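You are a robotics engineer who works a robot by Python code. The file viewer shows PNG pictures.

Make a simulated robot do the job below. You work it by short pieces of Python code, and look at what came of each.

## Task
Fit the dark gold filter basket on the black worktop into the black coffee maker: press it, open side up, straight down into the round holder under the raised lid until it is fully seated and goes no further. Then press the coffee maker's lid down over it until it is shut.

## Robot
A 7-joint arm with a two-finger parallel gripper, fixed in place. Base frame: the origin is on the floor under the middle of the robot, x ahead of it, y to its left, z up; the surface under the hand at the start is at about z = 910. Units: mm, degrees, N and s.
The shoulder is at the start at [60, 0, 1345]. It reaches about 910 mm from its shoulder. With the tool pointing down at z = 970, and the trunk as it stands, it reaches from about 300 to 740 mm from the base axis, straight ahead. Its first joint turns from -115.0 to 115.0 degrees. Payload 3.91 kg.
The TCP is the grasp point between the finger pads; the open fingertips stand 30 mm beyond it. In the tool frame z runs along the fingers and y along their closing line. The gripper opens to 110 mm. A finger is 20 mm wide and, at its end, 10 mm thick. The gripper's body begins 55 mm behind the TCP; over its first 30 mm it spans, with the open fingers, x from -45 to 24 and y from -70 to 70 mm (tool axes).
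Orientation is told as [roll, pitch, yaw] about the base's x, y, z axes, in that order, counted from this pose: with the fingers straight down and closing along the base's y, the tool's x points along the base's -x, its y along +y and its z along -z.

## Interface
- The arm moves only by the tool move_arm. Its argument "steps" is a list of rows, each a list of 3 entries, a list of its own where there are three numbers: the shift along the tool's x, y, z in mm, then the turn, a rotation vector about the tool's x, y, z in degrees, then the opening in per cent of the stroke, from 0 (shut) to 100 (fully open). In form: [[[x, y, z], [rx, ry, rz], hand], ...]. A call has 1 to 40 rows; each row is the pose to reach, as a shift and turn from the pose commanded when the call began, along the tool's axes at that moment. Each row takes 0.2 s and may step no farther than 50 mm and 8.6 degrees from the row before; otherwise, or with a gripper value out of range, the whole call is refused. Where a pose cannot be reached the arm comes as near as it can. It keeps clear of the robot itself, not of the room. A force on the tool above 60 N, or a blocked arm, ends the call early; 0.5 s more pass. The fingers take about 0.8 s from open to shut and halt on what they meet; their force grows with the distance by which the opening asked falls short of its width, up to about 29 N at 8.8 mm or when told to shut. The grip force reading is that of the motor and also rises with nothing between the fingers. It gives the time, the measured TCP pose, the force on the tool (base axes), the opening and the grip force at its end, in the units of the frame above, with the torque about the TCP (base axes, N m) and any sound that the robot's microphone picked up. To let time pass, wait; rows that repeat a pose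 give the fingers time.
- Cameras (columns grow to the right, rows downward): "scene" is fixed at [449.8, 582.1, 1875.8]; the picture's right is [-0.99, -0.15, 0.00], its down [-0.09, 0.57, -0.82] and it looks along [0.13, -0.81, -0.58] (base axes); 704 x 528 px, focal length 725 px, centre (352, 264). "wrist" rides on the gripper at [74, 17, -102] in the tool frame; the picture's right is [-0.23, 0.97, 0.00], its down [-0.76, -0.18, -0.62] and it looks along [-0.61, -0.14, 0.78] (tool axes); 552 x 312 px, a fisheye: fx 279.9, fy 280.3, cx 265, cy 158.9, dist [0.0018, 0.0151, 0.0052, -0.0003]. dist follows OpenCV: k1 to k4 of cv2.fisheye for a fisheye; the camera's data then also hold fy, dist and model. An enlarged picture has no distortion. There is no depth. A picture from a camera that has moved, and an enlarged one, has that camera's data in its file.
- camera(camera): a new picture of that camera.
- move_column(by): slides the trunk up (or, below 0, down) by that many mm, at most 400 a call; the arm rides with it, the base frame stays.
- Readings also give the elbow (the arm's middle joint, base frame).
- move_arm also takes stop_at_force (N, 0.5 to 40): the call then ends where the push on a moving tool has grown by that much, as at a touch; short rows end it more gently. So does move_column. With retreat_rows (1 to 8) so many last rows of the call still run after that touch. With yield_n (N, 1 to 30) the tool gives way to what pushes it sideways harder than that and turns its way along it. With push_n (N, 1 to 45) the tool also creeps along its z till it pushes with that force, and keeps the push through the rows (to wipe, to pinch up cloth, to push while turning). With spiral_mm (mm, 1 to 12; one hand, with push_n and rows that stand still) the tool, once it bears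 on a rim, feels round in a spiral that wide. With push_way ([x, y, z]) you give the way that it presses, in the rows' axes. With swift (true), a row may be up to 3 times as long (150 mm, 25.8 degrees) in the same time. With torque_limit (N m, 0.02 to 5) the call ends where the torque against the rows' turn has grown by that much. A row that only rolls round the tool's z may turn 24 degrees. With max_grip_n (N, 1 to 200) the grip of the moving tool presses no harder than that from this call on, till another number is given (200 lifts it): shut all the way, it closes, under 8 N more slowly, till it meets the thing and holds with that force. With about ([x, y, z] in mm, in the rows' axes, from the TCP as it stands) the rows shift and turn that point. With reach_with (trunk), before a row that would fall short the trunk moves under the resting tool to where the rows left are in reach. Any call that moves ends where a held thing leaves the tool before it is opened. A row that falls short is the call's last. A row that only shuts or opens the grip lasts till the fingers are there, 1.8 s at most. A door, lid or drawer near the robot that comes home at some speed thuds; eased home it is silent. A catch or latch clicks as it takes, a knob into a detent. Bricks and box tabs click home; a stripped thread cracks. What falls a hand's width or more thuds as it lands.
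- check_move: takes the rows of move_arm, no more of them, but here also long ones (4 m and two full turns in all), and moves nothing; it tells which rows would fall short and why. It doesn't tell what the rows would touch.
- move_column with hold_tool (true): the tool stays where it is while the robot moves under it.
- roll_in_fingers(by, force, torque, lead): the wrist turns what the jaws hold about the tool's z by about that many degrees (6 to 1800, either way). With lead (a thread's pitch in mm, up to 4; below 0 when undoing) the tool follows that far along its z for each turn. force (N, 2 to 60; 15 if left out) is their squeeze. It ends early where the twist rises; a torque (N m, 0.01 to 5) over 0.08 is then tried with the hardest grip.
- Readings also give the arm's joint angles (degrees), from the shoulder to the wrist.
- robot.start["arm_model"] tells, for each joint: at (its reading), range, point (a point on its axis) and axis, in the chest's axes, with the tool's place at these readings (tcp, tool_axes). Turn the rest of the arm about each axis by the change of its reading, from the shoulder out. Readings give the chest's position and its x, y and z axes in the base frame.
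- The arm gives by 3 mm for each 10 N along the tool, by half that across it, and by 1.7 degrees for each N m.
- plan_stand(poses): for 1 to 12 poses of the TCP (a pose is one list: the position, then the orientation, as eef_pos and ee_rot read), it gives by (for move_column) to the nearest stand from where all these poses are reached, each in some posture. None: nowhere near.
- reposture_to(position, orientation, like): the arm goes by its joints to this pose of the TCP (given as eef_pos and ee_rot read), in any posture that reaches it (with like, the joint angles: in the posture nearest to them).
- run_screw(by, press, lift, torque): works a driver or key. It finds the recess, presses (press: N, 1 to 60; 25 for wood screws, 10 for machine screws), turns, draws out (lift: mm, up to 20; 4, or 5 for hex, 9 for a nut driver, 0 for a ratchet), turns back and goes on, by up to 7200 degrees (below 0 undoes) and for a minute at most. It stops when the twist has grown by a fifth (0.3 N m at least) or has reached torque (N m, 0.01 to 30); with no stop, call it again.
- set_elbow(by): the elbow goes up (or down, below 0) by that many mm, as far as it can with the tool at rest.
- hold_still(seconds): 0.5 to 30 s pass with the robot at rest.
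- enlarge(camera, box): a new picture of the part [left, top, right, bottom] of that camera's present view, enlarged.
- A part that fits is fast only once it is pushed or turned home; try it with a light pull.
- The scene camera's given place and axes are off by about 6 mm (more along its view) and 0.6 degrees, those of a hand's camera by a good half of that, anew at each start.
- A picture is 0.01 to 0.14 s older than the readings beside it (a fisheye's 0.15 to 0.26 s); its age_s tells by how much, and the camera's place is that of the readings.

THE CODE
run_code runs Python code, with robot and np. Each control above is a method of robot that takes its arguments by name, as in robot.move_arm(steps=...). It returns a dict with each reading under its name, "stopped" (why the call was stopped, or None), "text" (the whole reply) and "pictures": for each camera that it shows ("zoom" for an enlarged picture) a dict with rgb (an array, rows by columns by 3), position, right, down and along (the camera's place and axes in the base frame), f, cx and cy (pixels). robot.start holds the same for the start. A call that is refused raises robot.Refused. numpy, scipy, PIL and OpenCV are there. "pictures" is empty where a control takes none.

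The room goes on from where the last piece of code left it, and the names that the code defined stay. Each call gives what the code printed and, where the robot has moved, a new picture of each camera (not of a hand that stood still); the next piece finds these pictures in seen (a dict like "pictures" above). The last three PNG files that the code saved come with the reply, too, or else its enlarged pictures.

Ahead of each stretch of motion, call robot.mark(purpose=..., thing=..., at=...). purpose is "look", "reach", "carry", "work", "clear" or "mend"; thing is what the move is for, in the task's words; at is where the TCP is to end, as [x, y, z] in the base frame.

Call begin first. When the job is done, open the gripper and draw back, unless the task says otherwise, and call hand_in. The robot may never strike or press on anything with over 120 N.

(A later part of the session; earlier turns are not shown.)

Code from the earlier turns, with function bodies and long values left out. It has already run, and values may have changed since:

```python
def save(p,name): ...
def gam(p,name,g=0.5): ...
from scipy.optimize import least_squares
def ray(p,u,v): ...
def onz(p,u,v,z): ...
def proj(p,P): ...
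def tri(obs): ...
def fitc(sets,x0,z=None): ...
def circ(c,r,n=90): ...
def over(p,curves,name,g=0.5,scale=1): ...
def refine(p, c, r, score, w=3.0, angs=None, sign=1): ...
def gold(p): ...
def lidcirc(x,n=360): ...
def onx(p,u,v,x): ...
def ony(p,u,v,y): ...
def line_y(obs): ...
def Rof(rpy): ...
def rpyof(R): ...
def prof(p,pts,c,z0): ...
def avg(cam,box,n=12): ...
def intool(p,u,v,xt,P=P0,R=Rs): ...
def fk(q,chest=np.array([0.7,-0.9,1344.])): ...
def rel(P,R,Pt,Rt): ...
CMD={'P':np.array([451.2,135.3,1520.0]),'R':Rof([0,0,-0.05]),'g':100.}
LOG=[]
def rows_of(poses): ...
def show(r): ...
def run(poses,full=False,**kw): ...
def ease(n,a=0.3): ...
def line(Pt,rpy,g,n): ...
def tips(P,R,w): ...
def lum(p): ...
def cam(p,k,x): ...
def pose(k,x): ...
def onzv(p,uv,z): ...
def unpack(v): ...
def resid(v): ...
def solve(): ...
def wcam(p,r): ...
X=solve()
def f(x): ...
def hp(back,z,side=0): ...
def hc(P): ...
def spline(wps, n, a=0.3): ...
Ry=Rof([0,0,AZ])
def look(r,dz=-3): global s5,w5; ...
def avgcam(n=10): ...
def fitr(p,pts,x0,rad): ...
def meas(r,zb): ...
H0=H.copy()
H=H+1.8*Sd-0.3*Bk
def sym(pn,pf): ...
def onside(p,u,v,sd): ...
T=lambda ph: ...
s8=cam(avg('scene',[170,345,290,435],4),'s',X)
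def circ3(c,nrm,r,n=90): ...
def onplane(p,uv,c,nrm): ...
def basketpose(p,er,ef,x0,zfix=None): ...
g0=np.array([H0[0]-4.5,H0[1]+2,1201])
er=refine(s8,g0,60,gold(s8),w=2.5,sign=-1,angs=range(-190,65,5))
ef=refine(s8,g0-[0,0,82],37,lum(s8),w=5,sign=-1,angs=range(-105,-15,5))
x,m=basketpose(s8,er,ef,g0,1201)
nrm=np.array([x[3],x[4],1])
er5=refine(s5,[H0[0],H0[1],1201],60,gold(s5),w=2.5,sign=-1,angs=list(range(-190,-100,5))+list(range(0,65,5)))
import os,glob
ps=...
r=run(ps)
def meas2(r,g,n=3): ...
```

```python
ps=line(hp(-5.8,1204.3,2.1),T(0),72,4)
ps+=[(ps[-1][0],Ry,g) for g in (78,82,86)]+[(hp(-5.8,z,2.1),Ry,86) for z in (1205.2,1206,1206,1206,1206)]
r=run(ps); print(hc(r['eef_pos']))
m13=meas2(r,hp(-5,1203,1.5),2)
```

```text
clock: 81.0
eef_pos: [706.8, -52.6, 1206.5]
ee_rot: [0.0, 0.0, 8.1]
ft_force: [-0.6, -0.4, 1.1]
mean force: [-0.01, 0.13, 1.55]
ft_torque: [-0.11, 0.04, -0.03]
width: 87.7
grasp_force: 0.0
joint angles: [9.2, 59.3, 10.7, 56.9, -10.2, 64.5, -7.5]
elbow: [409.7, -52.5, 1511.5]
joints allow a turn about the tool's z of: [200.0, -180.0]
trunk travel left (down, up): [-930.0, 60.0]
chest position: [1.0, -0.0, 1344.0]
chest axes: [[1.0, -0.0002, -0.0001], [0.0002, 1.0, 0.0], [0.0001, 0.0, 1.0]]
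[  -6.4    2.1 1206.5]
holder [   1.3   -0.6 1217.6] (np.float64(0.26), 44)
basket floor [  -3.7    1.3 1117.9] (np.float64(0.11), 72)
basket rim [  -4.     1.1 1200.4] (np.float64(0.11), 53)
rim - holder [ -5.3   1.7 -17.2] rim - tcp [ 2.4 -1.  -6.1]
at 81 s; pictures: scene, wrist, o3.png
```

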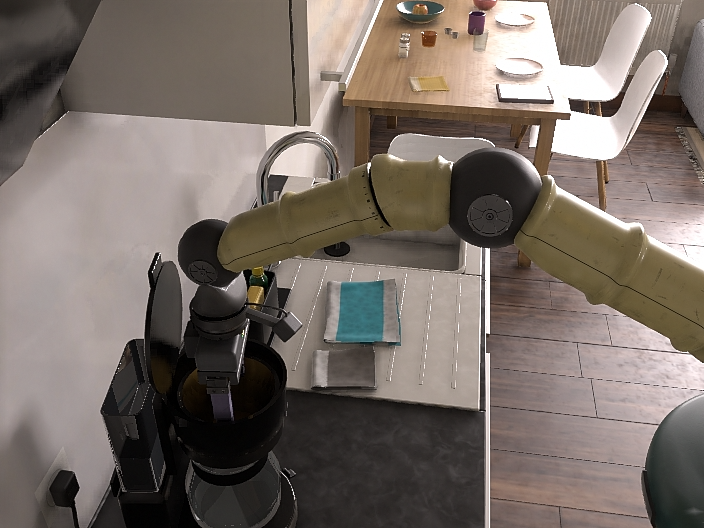

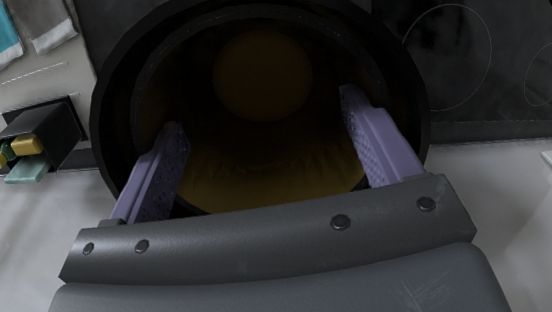

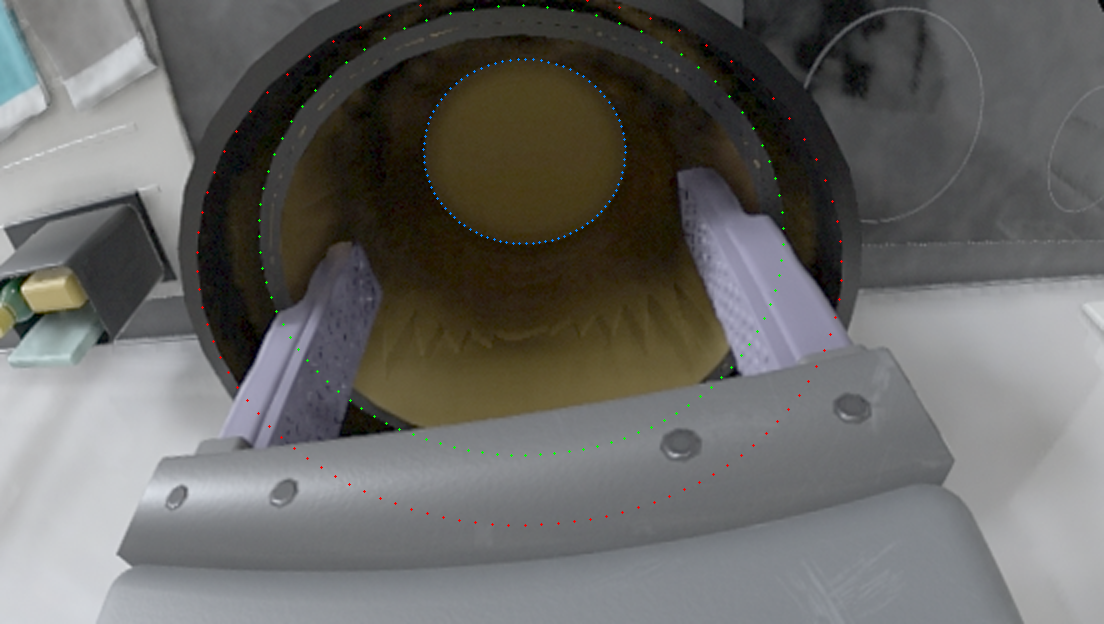

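```python
r=run([(hp(-5.8,z,2.1),Ry,86) for z in (1207.3,1208.3,1208.3,1208.3)])
if r['mean force'][2]>-1.4:
    r=run([(hp(o,z,sd),Ry,86) for o,z,sd in [(-4.5,1209,1.6),(-2.2,1209.3,0.8),(-0.8,1209,0.2)]]); print(hc(r['eef_pos']))
    m14=meas2(r,hp(0,1203,0),2)
```

```text
clock: 84.2
eef_pos: [707.0, -52.6, 1207.7]
ee_rot: [0.2, -0.1, 8.2]
ft_force: [0.2, -0.9, 0.3]
mean force: [0.2, 0.01, -0.46]
ft_torque: [-0.04, 0.03, -0.01]
width: 87.7
grasp_force: 0.0
joint angles: [9.3, 59.1, 10.8, 57.0, -10.0, 64.7, -7.6]
elbow: [409.7, -48.3, 1514.6]
joints allow a turn about the tool's z of: [200.0, -180.0]
trunk travel left (down, up): [-930.0, 60.0]
chest position: [1.3, 0.1, 1344.0]
chest axes: [[1.0, -0.0002, -0.0003], [0.0002, 1.0, 0.0], [0.0003, 0.0, 1.0]]
clock: 85.4
eef_pos: [711.6, -53.9, 1208.2]
ee_rot: [0.2, -0.2, 8.2]
ft_force: [-0.1, 0.4, -1.0]
ft_torque: [0.0, 0.0, 0.02]
width: 87.7
grasp_force: 0.2
joint angles: [9.2, 60.1, 10.8, 54.8, -10.0, 65.9, -7.8]
elbow: [413.6, -49.0, 1507.7]
joints allow a turn about the tool's z of: [200.0, -180.0]
trunk travel left (down, up): [-930.0, 60.0]
chest position: [1.3, 0.1, 1344.0]
chest axes: [[1.0, -0.0002, -0.0002], [0.0002, 1.0, 0.0], [0.0002, 0.0, 1.0]]
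[  -1.8    0.1 1208.2]
holder [   0.5    0.5 1217.6] (np.float64(0.16), 43)
basket floor [   0.7    1.3 1120.6] (np.float64(0.13), 72)
basket rim [   0.3    0.6 1203. ] (np.float64(0.08), 54)
rim - holder [ -0.2   0.1 -14.6] rim - tcp [ 2.1  0.5 -5.2]
at 86 s; pictures: scene, wrist, o3.png
```

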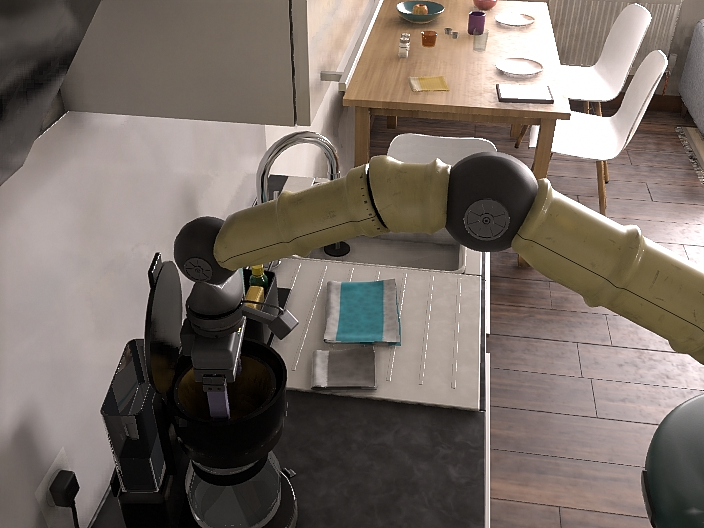

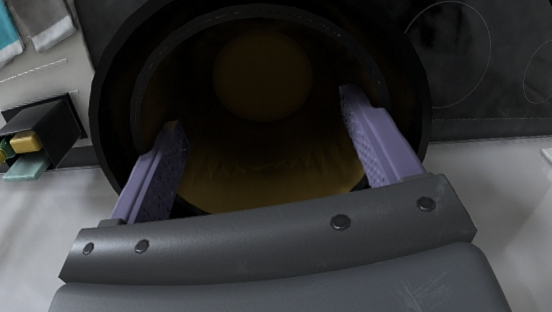

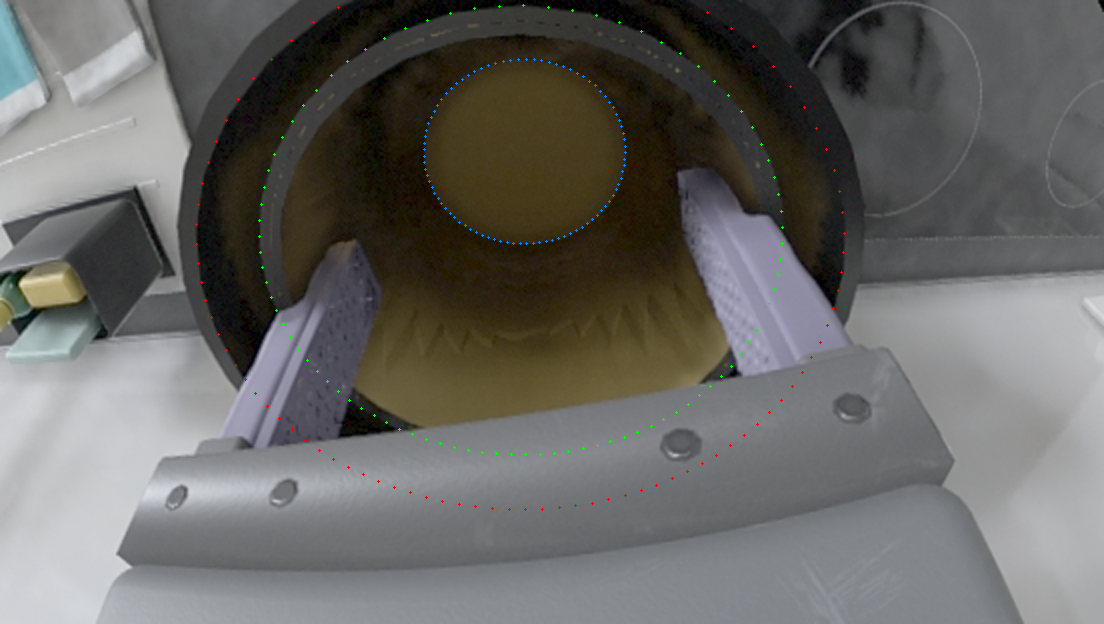

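```python
robot.mark(purpose='work',thing='dark gold filter basket',at=list(map(float,hp(-0.6,1206).round())))
r=run([(hp(-0.6,z,0.1),Ry,86) for z in (1207,1204,1200,1196,1194,1194,1194,1194)])
robot.mark(purpose='clear',thing='dark gold filter basket',at=list(map(float,hp(-0.6,1215).round())))
r=run([(hp(-0.6,z,0.1),Ry,g) for z,g in [(1197,86),(1201,86),(1204.5,86),(1205.8,83),(1205.8,83),(1205.8,80),(1205.8,80),(1205.8,77),(1206.5,74),(1209,70),(1213,66),(1216,62)]])
m15=meas2(r,hp(0,1201,0),3)
```

```text
clock: 87.6
eef_pos: [711.0, -52.3, 1205.7]
ee_rot: [-0.3, -0.4, 8.3]
ft_force: [-0.3, 0.2, 20.2]
mean force: [-0.54, 0.29, 19.9]
ft_torque: [-0.22, 0.1, -0.02]
width: 87.8
grasp_force: 0.1
joint angles: [8.9, 60.6, 10.5, 54.5, -10.3, 65.4, -7.6]
elbow: [410.2, -50.4, 1503.6]
joints allow a turn about the tool's z of: [200.0, -180.0]
trunk travel left (down, up): [-930.0, 60.0]
chest position: [-1.5, -0.8, 1346.1]
chest axes: [[1.0, -0.0002, 0.0016], [0.0002, 1.0, -0.0002], [-0.0016, 0.0002, 1.0]]
clock: 90.9
eef_pos: [710.6, -54.0, 1217.7]
ee_rot: [0.1, -0.2, 8.1]
ft_force: [-0.2, -0.2, 0.3]
ft_torque: [-0.01, 0.01, 0.02]
width: 68.2
grasp_force: 0.1
joint angles: [9.2, 59.4, 10.7, 54.6, -9.9, 66.5, -7.9]
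elbow: [412.5, -50.6, 1509.6]
joints allow a turn about the tool's z of: [200.0, -180.0]
trunk travel left (down, up): [-930.0, 60.0]
chest position: [-0.1, 0.0, 1345.3]
chest axes: [[1.0, -0.0002, -0.0003], [0.0002, 1.0, 0.0], [0.0003, 0.0, 1.0]]
holder [  -1.4   -0.2 1218.5] (np.float64(0.18), 45)
basket floor [  -1.    -0.5 1119.6] (np.float64(0.13), 72)
basket rim [  -1.1   -0.  1202.5] (np.float64(0.12), 54)
rim - holder [  0.3   0.2 -16. ] rim - tcp [  1.7  -0.1 -15.2]
at 91 s; pictures: scene, wrist, o3.png
```

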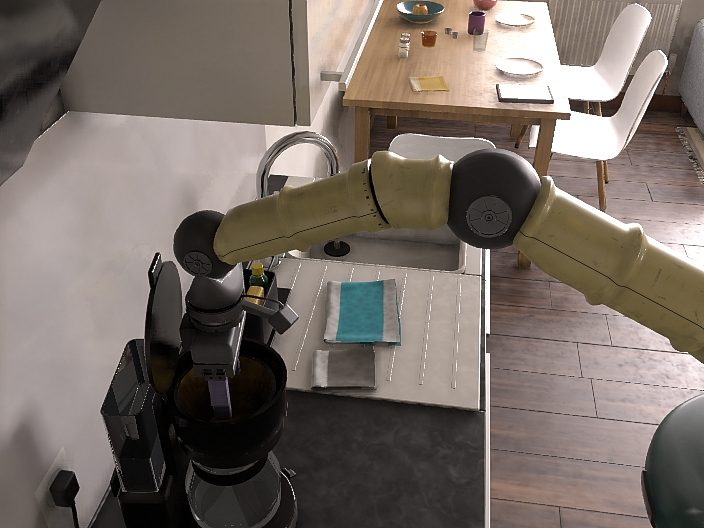

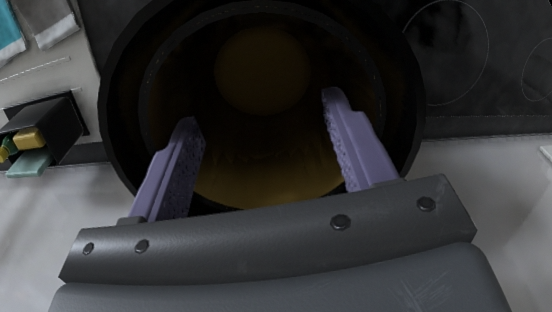

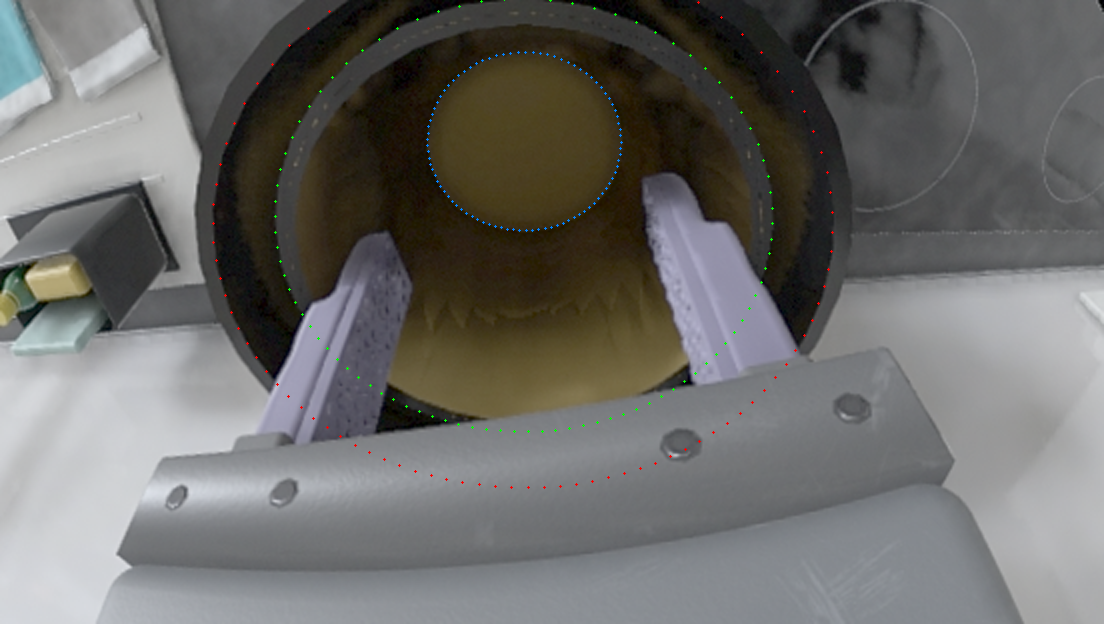

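```python
ps=spline([(hp(-3,1255),T(0),52),(hp(-8,1310),T(10),35),(hp(0,1380),T(25),15),(hp(25,1432),T(36),12),(hp(55,1446),T(38),12),(hp(78,1430),T(34),12),(hp(80,1402),T(30),12)],17,0.35)
robot.mark(purpose='reach',thing="coffee maker's lid",at=list(map(float,hp(80,1402).round())))
r=run(ps); print(hc(r['eef_pos']))
s8=cam(avg('scene',[170,345,290,435],2),'s',X)
er=refine(s8,[H0[0],H0[1],1201],60,gold(s8),w=2.5,sign=-1,angs=range(-190,65,5))
print('now',fitc([(s8,er)],[714,-55,1201,60],1201),H0)
over(s8,[circ([H0[0],H0[1],1201],60),circ(H0,75.2)],'o2.png',scale=2)
```

```text
clock: 94.6
eef_pos: [791.7, -41.3, 1402.7]
ee_rot: [0.1, -29.9, 8.2]
ft_force: [-0.5, 0.2, -0.5]
ft_torque: [0.0, -0.01, 0.02]
width: 13.1
grasp_force: 0.1
joint angles: [10.3, 50.1, 14.2, 45.2, -5.6, 56.2, -10.3]
elbow: [378.7, -48.6, 1566.3]
joints allow a turn about the tool's z of: [200.0, -180.0]
trunk travel left (down, up): [-930.0, 60.0]
chest position: [-0.1, -0.1, 1345.3]
chest axes: [[1.0, -0.0002, -0.0003], [0.0002, 1.0, 0.0], [0.0003, 0.0, 1.0]]
[  79.3    1.1 1402.7]
now (array([ 714.5,  -55.2, 1201. ,   60.2]), np.float64(0.12)) [ 713.93751835  -55.47043375 1217.39401256]
at 95 s; pictures: scene, wrist, o2.png
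```

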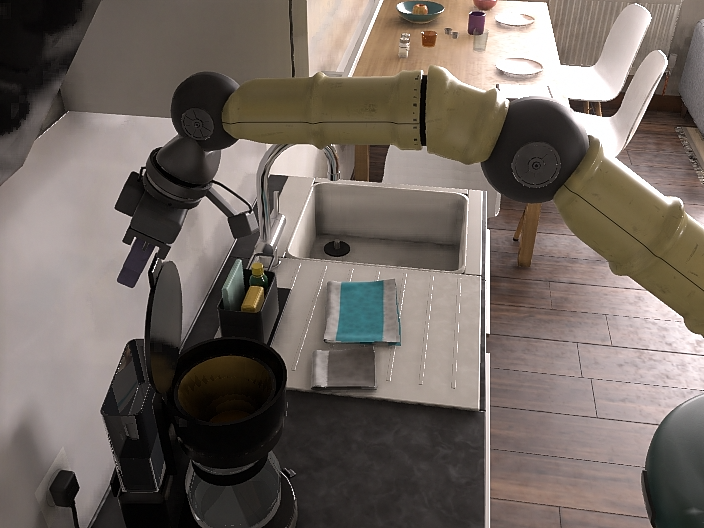

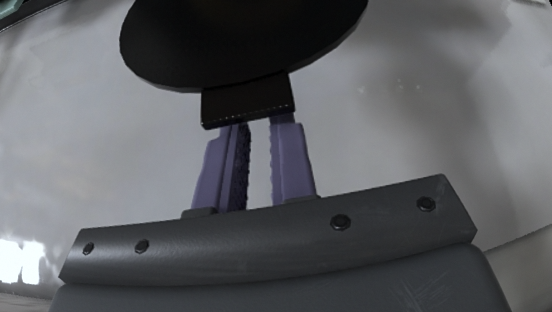

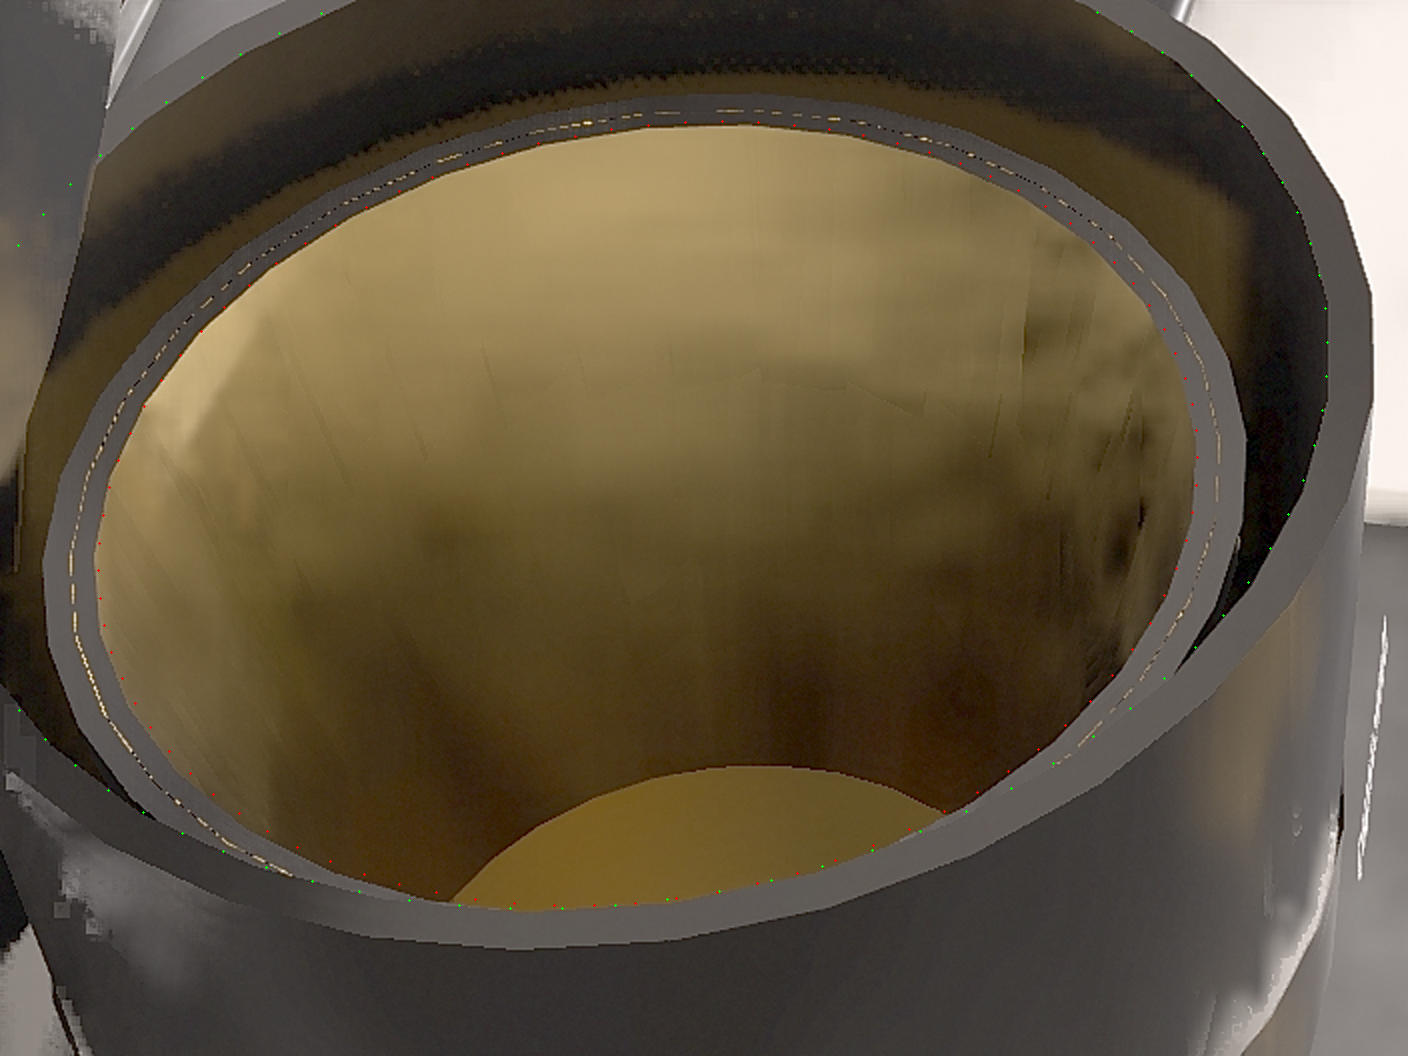

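```python
def lidpose(al,rho=None):
    rho=np.interp(al,[0,50,95],[134,139,141.8]) if rho is None else rho
    ph=np.interp(al,[10,50,70,95],[0,12,20,30]);a=np.radians(al);f=np.radians(ph)
    tb,tz=74.2-rho*np.cos(a),1229.7+rho*np.sin(a)
    return (hp(tb-(30*np.sin(f)-10*np.cos(f)),tz+30*np.cos(f)+10*np.sin(f)),Rof(T(ph)),12)
print(hc(lidpose(94.9)[0]),hc(lidpose(5)[0]))
robot.mark(purpose='work',thing="coffee maker's lid",at=list(map(float,lidpose(-1)[0].round())))
r=run([lidpose(a) for a in np.arange(93,75,-2.)],stop_at_force=4); print(hc(r['eef_pos']))
s6=cam(robot.enlarge(camera='scene',box=[100,210,320,440])['pictures']['zoom'],'s',X)
over(s6,[circ(H0,75.2)],'o1.png',scale=2)
```

```text
[  80.    0. 1402.] [ -49.8   -0.  1271.4]
clock: 96.8
eef_pos: [752.8, -49.0, 1400.2]
ee_rot: [0.0, -23.0, 8.2]
ft_force: [-1.7, 0.3, 0.5]
ft_torque: [-0.04, 0.0, 0.0]
width: 13.1
grasp_force: 0.0
joint angles: [11.2, 45.7, 13.4, 52.4, -5.7, 60.1, -9.9]
elbow: [360.1, -50.4, 1594.1]
joints allow a turn about the tool's z of: [200.0, -180.0]
trunk travel left (down, up): [-930.0, 60.0]
chest position: [-0.4, -0.1, 1345.3]
chest axes: [[1.0, -0.0002, 0.0], [0.0002, 1.0, 0.0], [0.0, 0.0, 1.0]]
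[  39.7   -0.9 1400.2]
at 97 s; pictures: scene, wrist, o1.png
```

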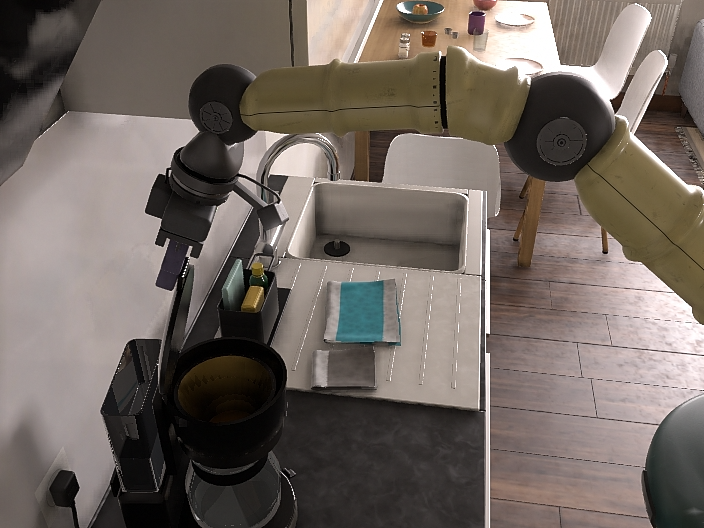

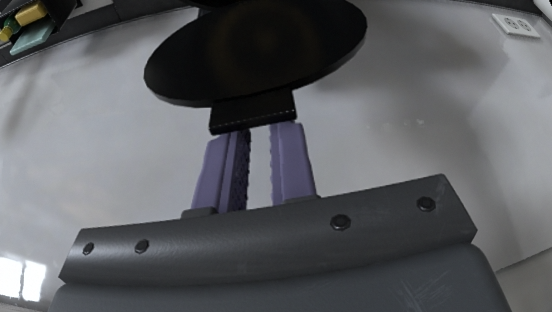

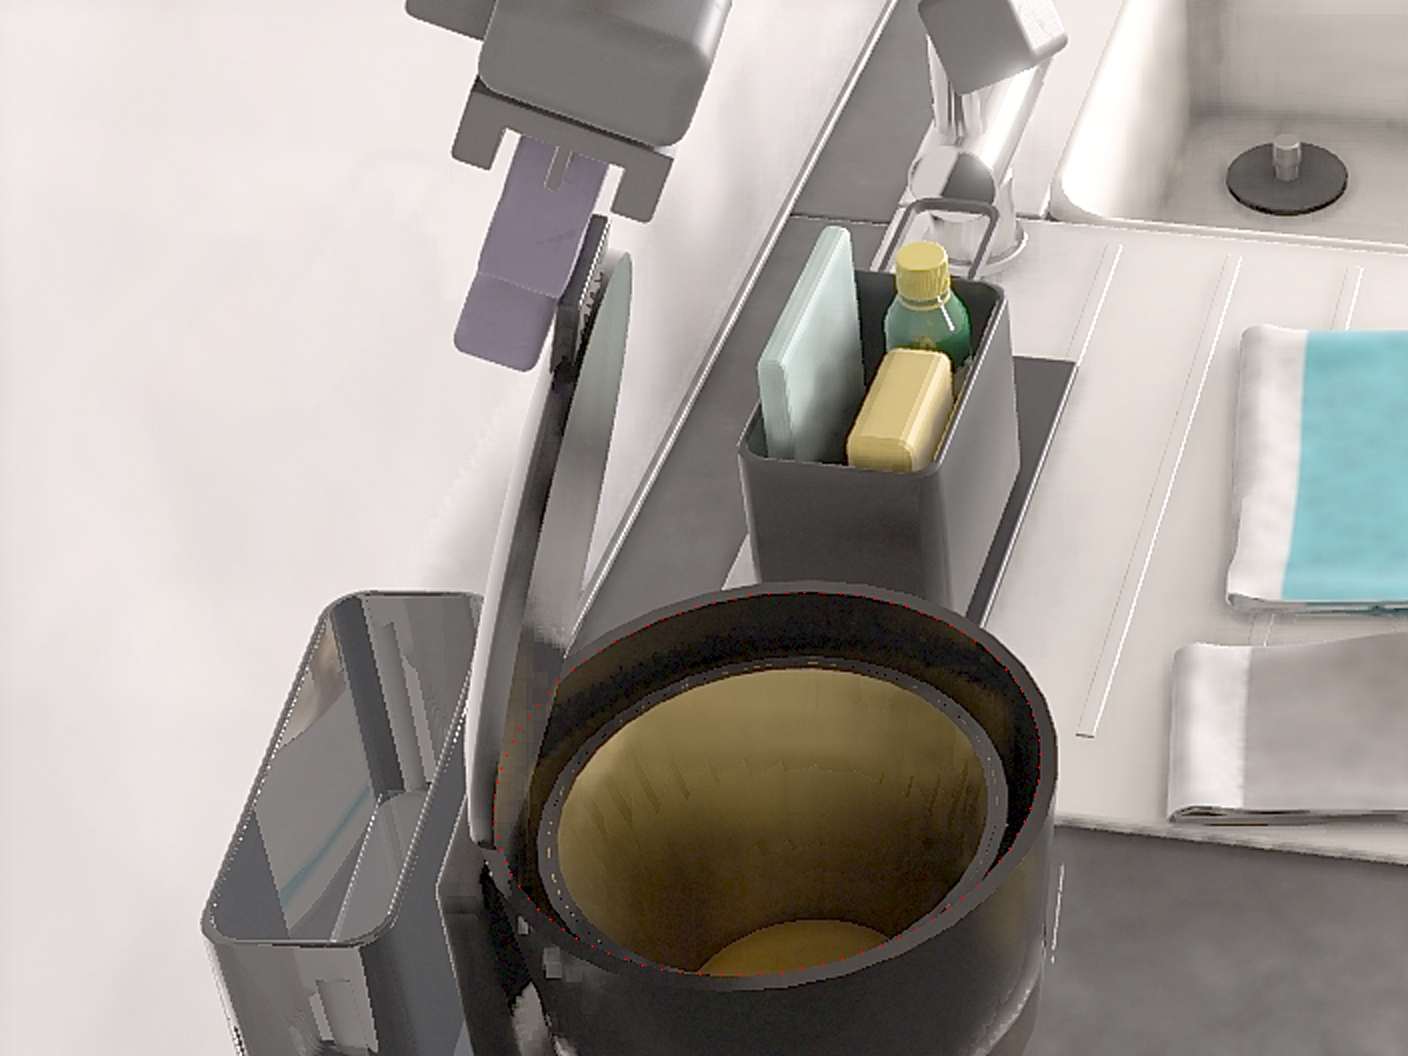

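```python
r=run([lidpose(77-(77-6)*u) for u in ease(17,0.3)]); print(hc(r['eef_pos']))
if r['stopped'] is None and np.linalg.norm(r['ft_force'])<6:
    b0=hc(CMD['P'])
    r=run([(hp(max(b0[0]-0.3*i,-50.2),b0[2]-2.0*i),Ry,12) for i in range(1,17)],stop_at_force=10); print(hc(r['eef_pos']))
s6=cam(robot.enlarge(camera='scene',box=[140,310,320,450])['pictures']['zoom'],'s',X)
over(s6,[circ(H0,80.5)],'o1.png',scale=2)
```

```text
clock: 100.5
eef_pos: [664.0, -60.0, 1273.1]
ee_rot: [0.0, -0.1, 8.3]
ft_force: [-0.2, 0.5, 0.0]
ft_torque: [0.02, 0.04, -0.02]
width: 13.1
grasp_force: 0.1
joint angles: [12.0, 47.5, 12.1, 69.3, -9.9, 64.1, -7.7]
elbow: [366.5, -59.1, 1578.0]
joints allow a turn about the tool's z of: [210.0, -190.0]
trunk travel left (down, up): [-930.0, 60.0]
chest position: [0.0, 1.5, 1344.5]
chest axes: [[1.0, -0.0002, -0.0002], [0.0002, 1.0, 0.0], [0.0002, 0.0, 1.0]]
[ -49.8    0.8 1273.1]
clock: 103.4
eef_pos: [662.5, -61.1, 1257.8]
ee_rot: [0.0, -0.2, 8.3]
ft_force: [-0.5, 0.3, 2.0]
ft_torque: [0.0, 0.0, 0.02]
width: 13.1
grasp_force: 0.1
joint angles: [11.9, 48.4, 11.8, 70.1, -10.0, 62.4, -7.6]
elbow: [370.2, -59.9, 1572.8]
joints allow a turn about the tool's z of: [210.0, -190.0]
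trunk travel left (down, up): [-930.0, 60.0]
chest position: [-0.2, 1.5, 1344.4]
chest axes: [[1.0, -0.0002, -0.0001], [0.0002, 1.0, 0.0], [0.0001, 0.0, 1.0]]
heard: thud
stopped in row 12: the force on the tool changed by as much as was asked; the commanded pose now lies on the row's line, as far along as the tool got
[ -51.4   -0.  1257.8]
at 103 s; pictures: scene, wrist, o1.png
```

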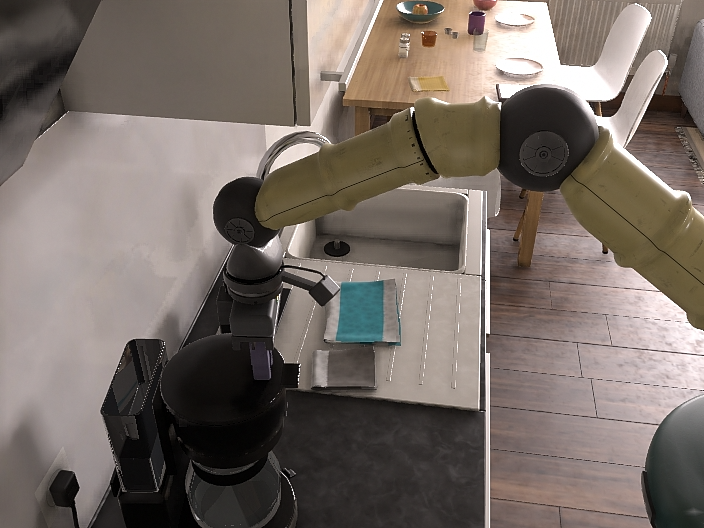

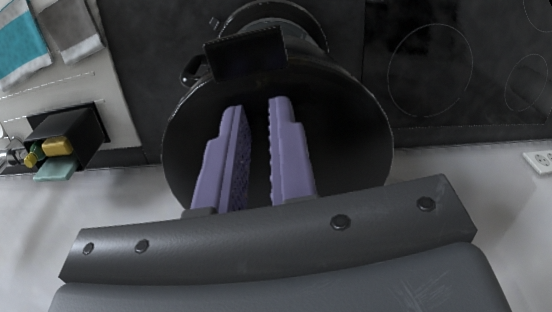

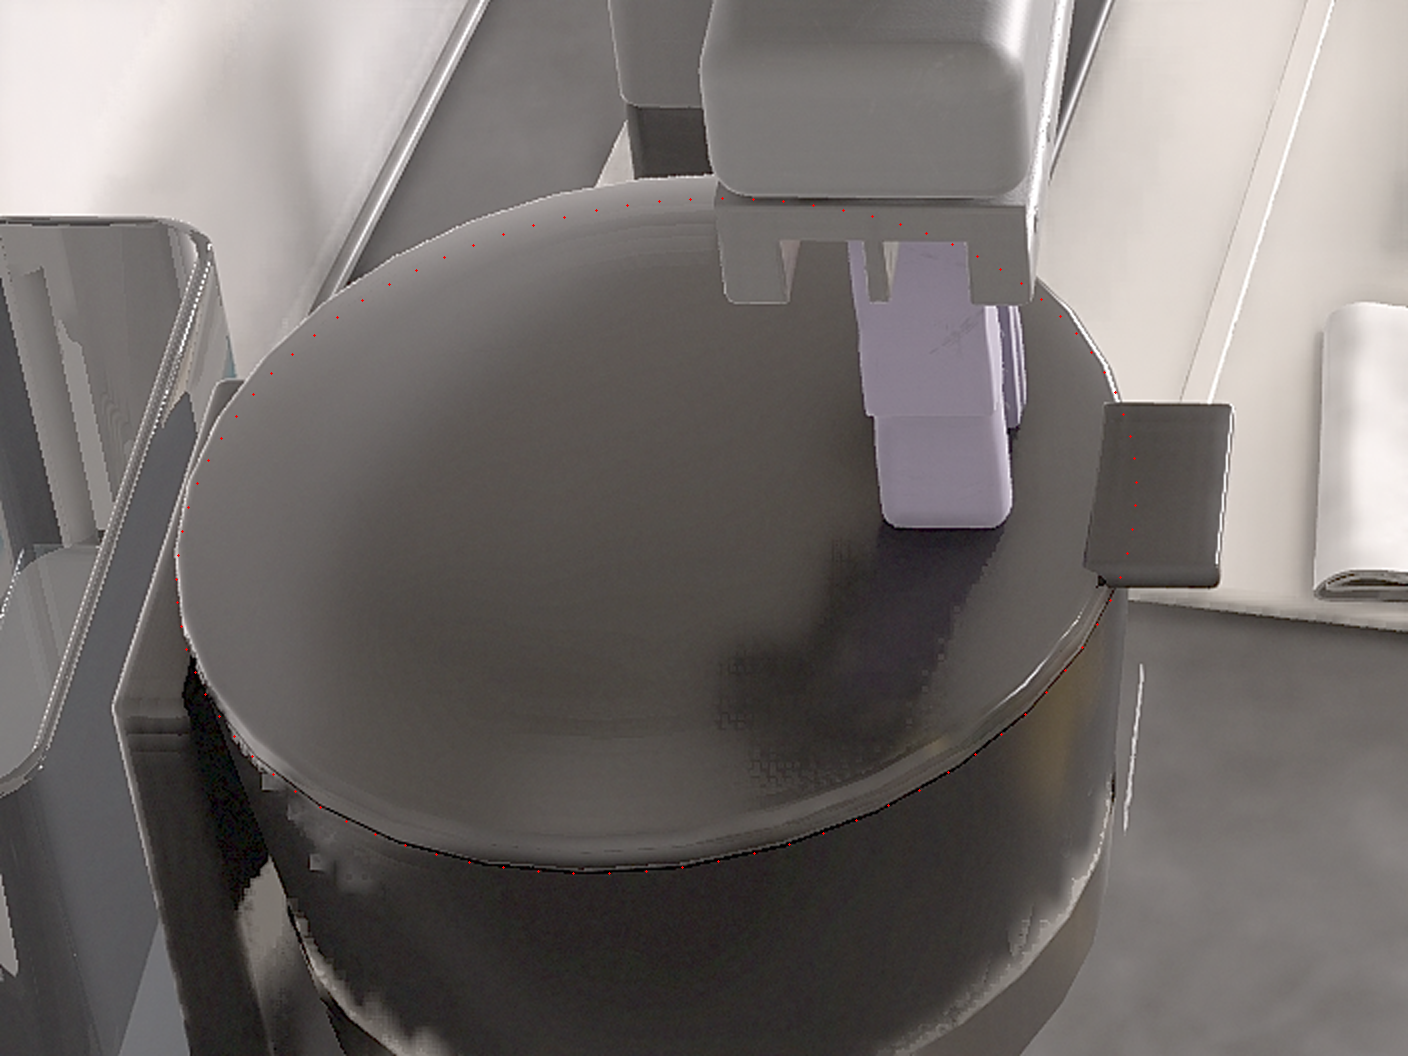

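```python
robot.mark(purpose='clear',thing="coffee maker's lid",at=list(map(float,hp(-190,1390).round())))
r=run(spline([(hp(-58,1295),T(0),30),(hp(-105,1352),T(0),70),(hp(-190,1390),T(0),100)],10,0.4))
s6=cam(robot.enlarge(camera='scene',box=[140,310,320,450])['pictures']['zoom'],'s',X)
over(s6,[circ(H0,80.5)],'o1.png',scale=2)
w9=wcam(robot.enlarge(camera='wrist',box=[170,90,370,215])['pictures']['zoom'],r)
over(w9,[],'o2.png',scale=2)
```

```text
clock: 105.9
eef_pos: [527.6, -80.7, 1390.6]
ee_rot: [0.3, 0.0, 8.1]
ft_force: [0.1, -0.6, 0.0]
ft_torque: [-0.01, 0.0, 0.03]
width: 109.1
grasp_force: 0.1
joint angles: [19.6, 21.6, 13.1, 93.8, -5.0, 65.3, -13.5]
elbow: [229.6, -49.9, 1690.8]
joints allow a turn about the tool's z of: [200.0, -210.0]
trunk travel left (down, up): [-930.0, 60.0]
chest position: [0.1, 1.6, 1344.5]
chest axes: [[1.0, -0.0002, -0.0003], [0.0002, 1.0, -0.0001], [0.0003, 0.0001, 1.0]]
at 106 s; pictures: scene, wrist, o1.png, o2.png
```

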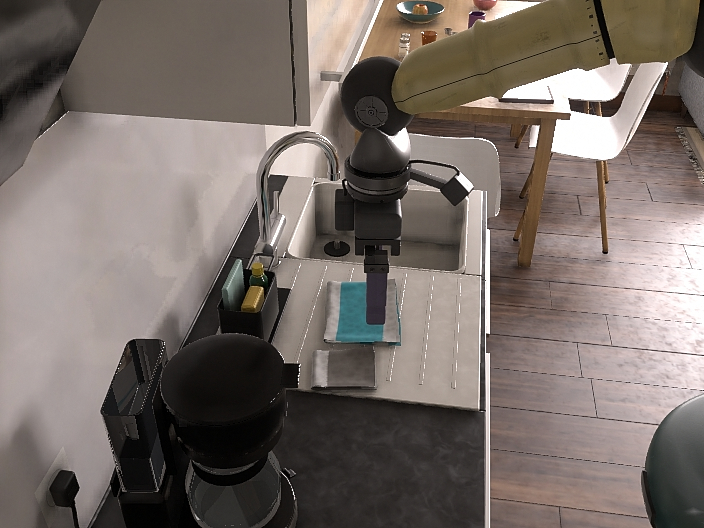

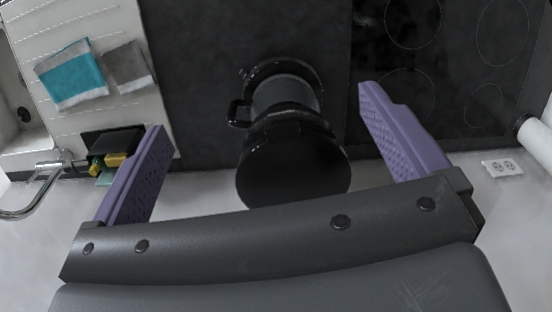

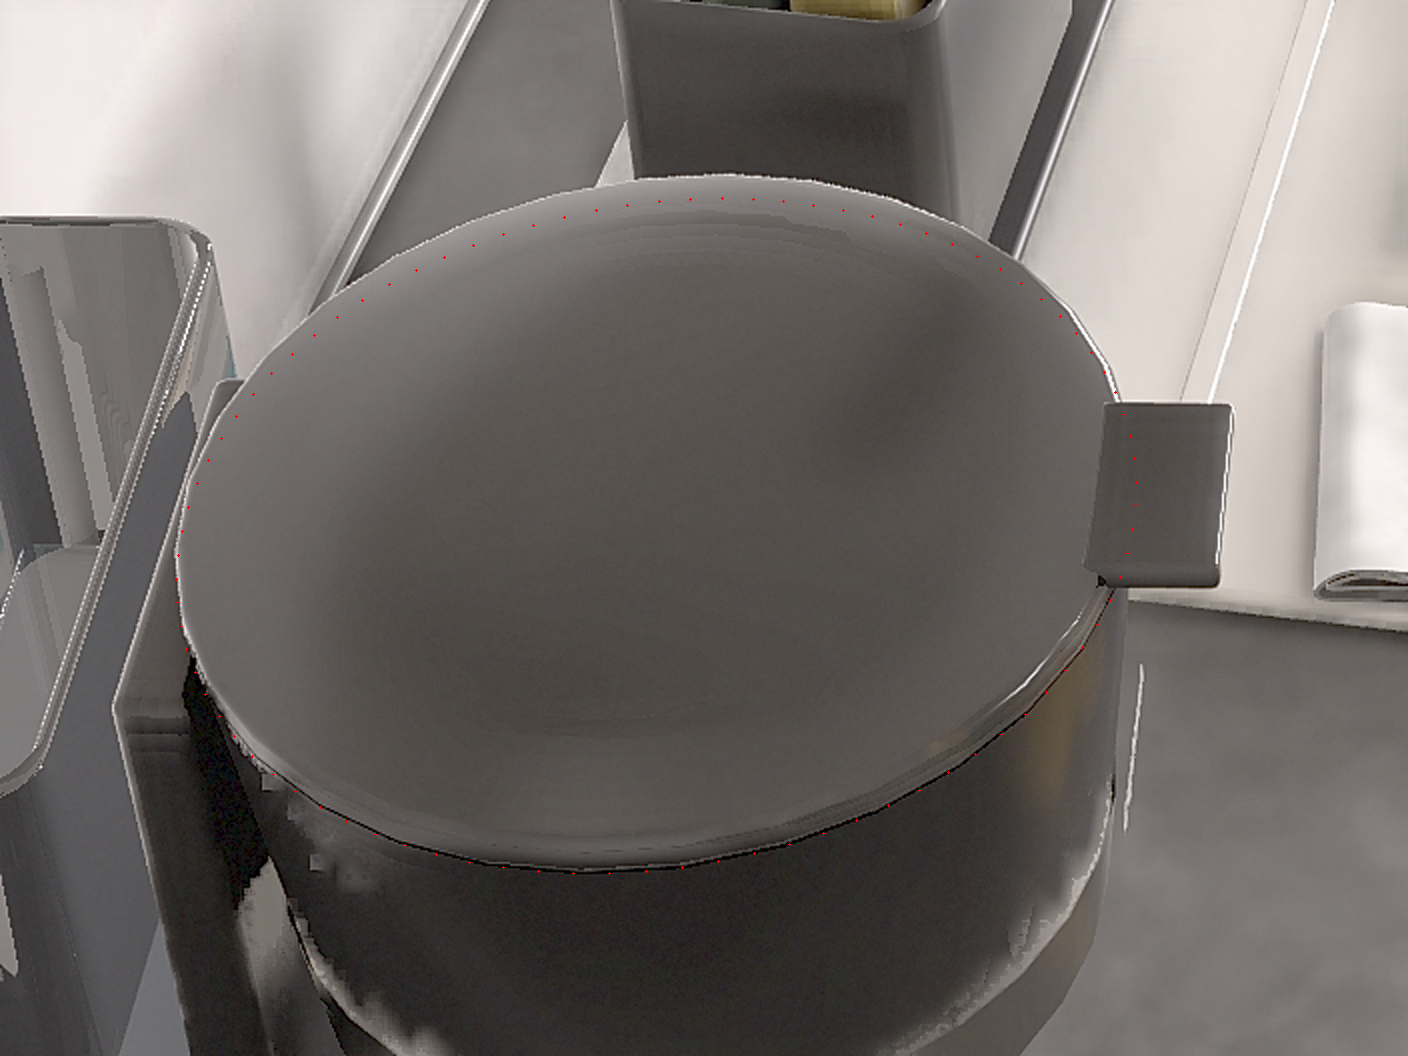

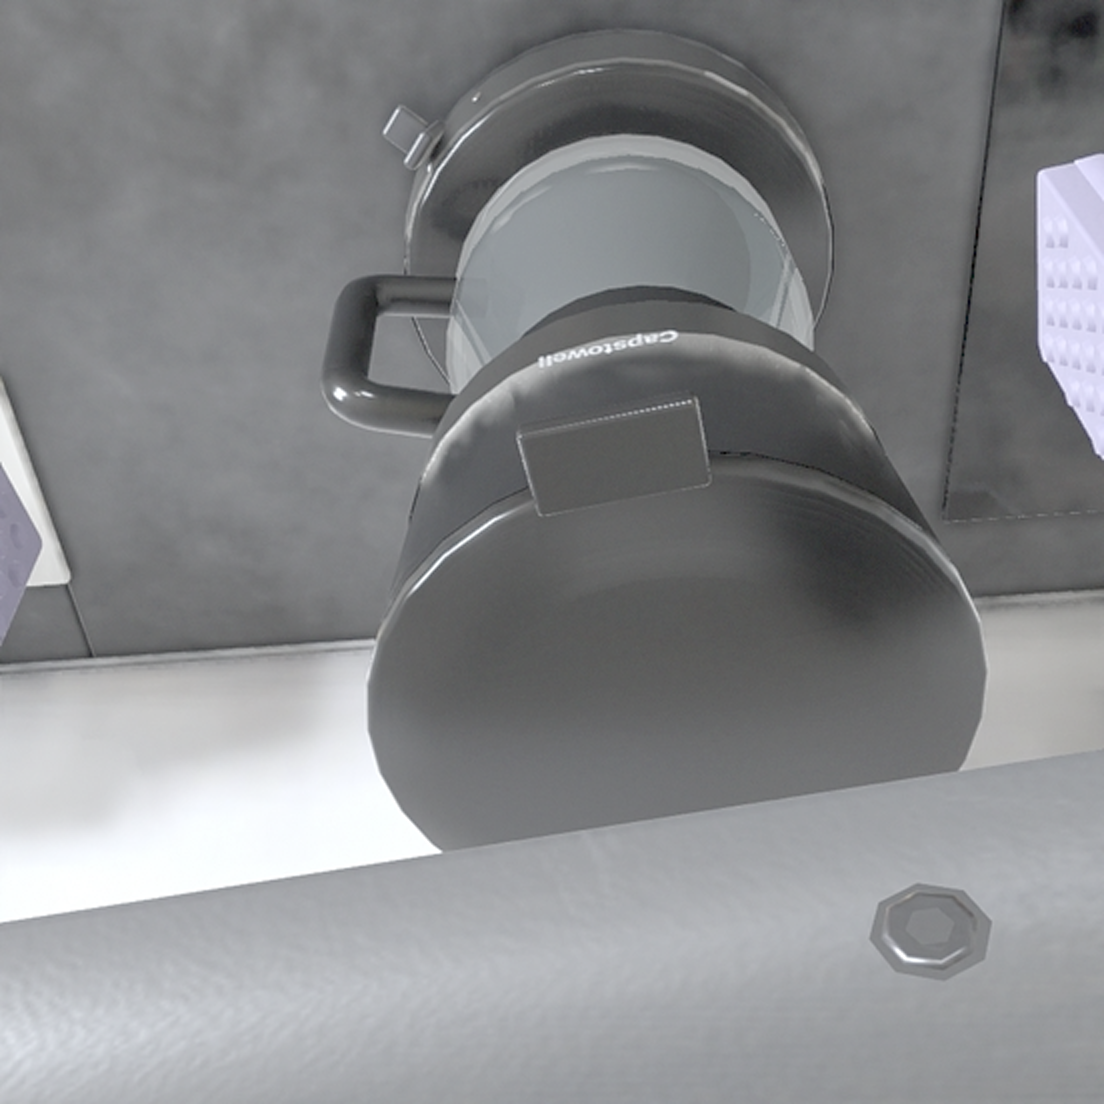

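Request:
hand_in()

```text
Handed in.
```

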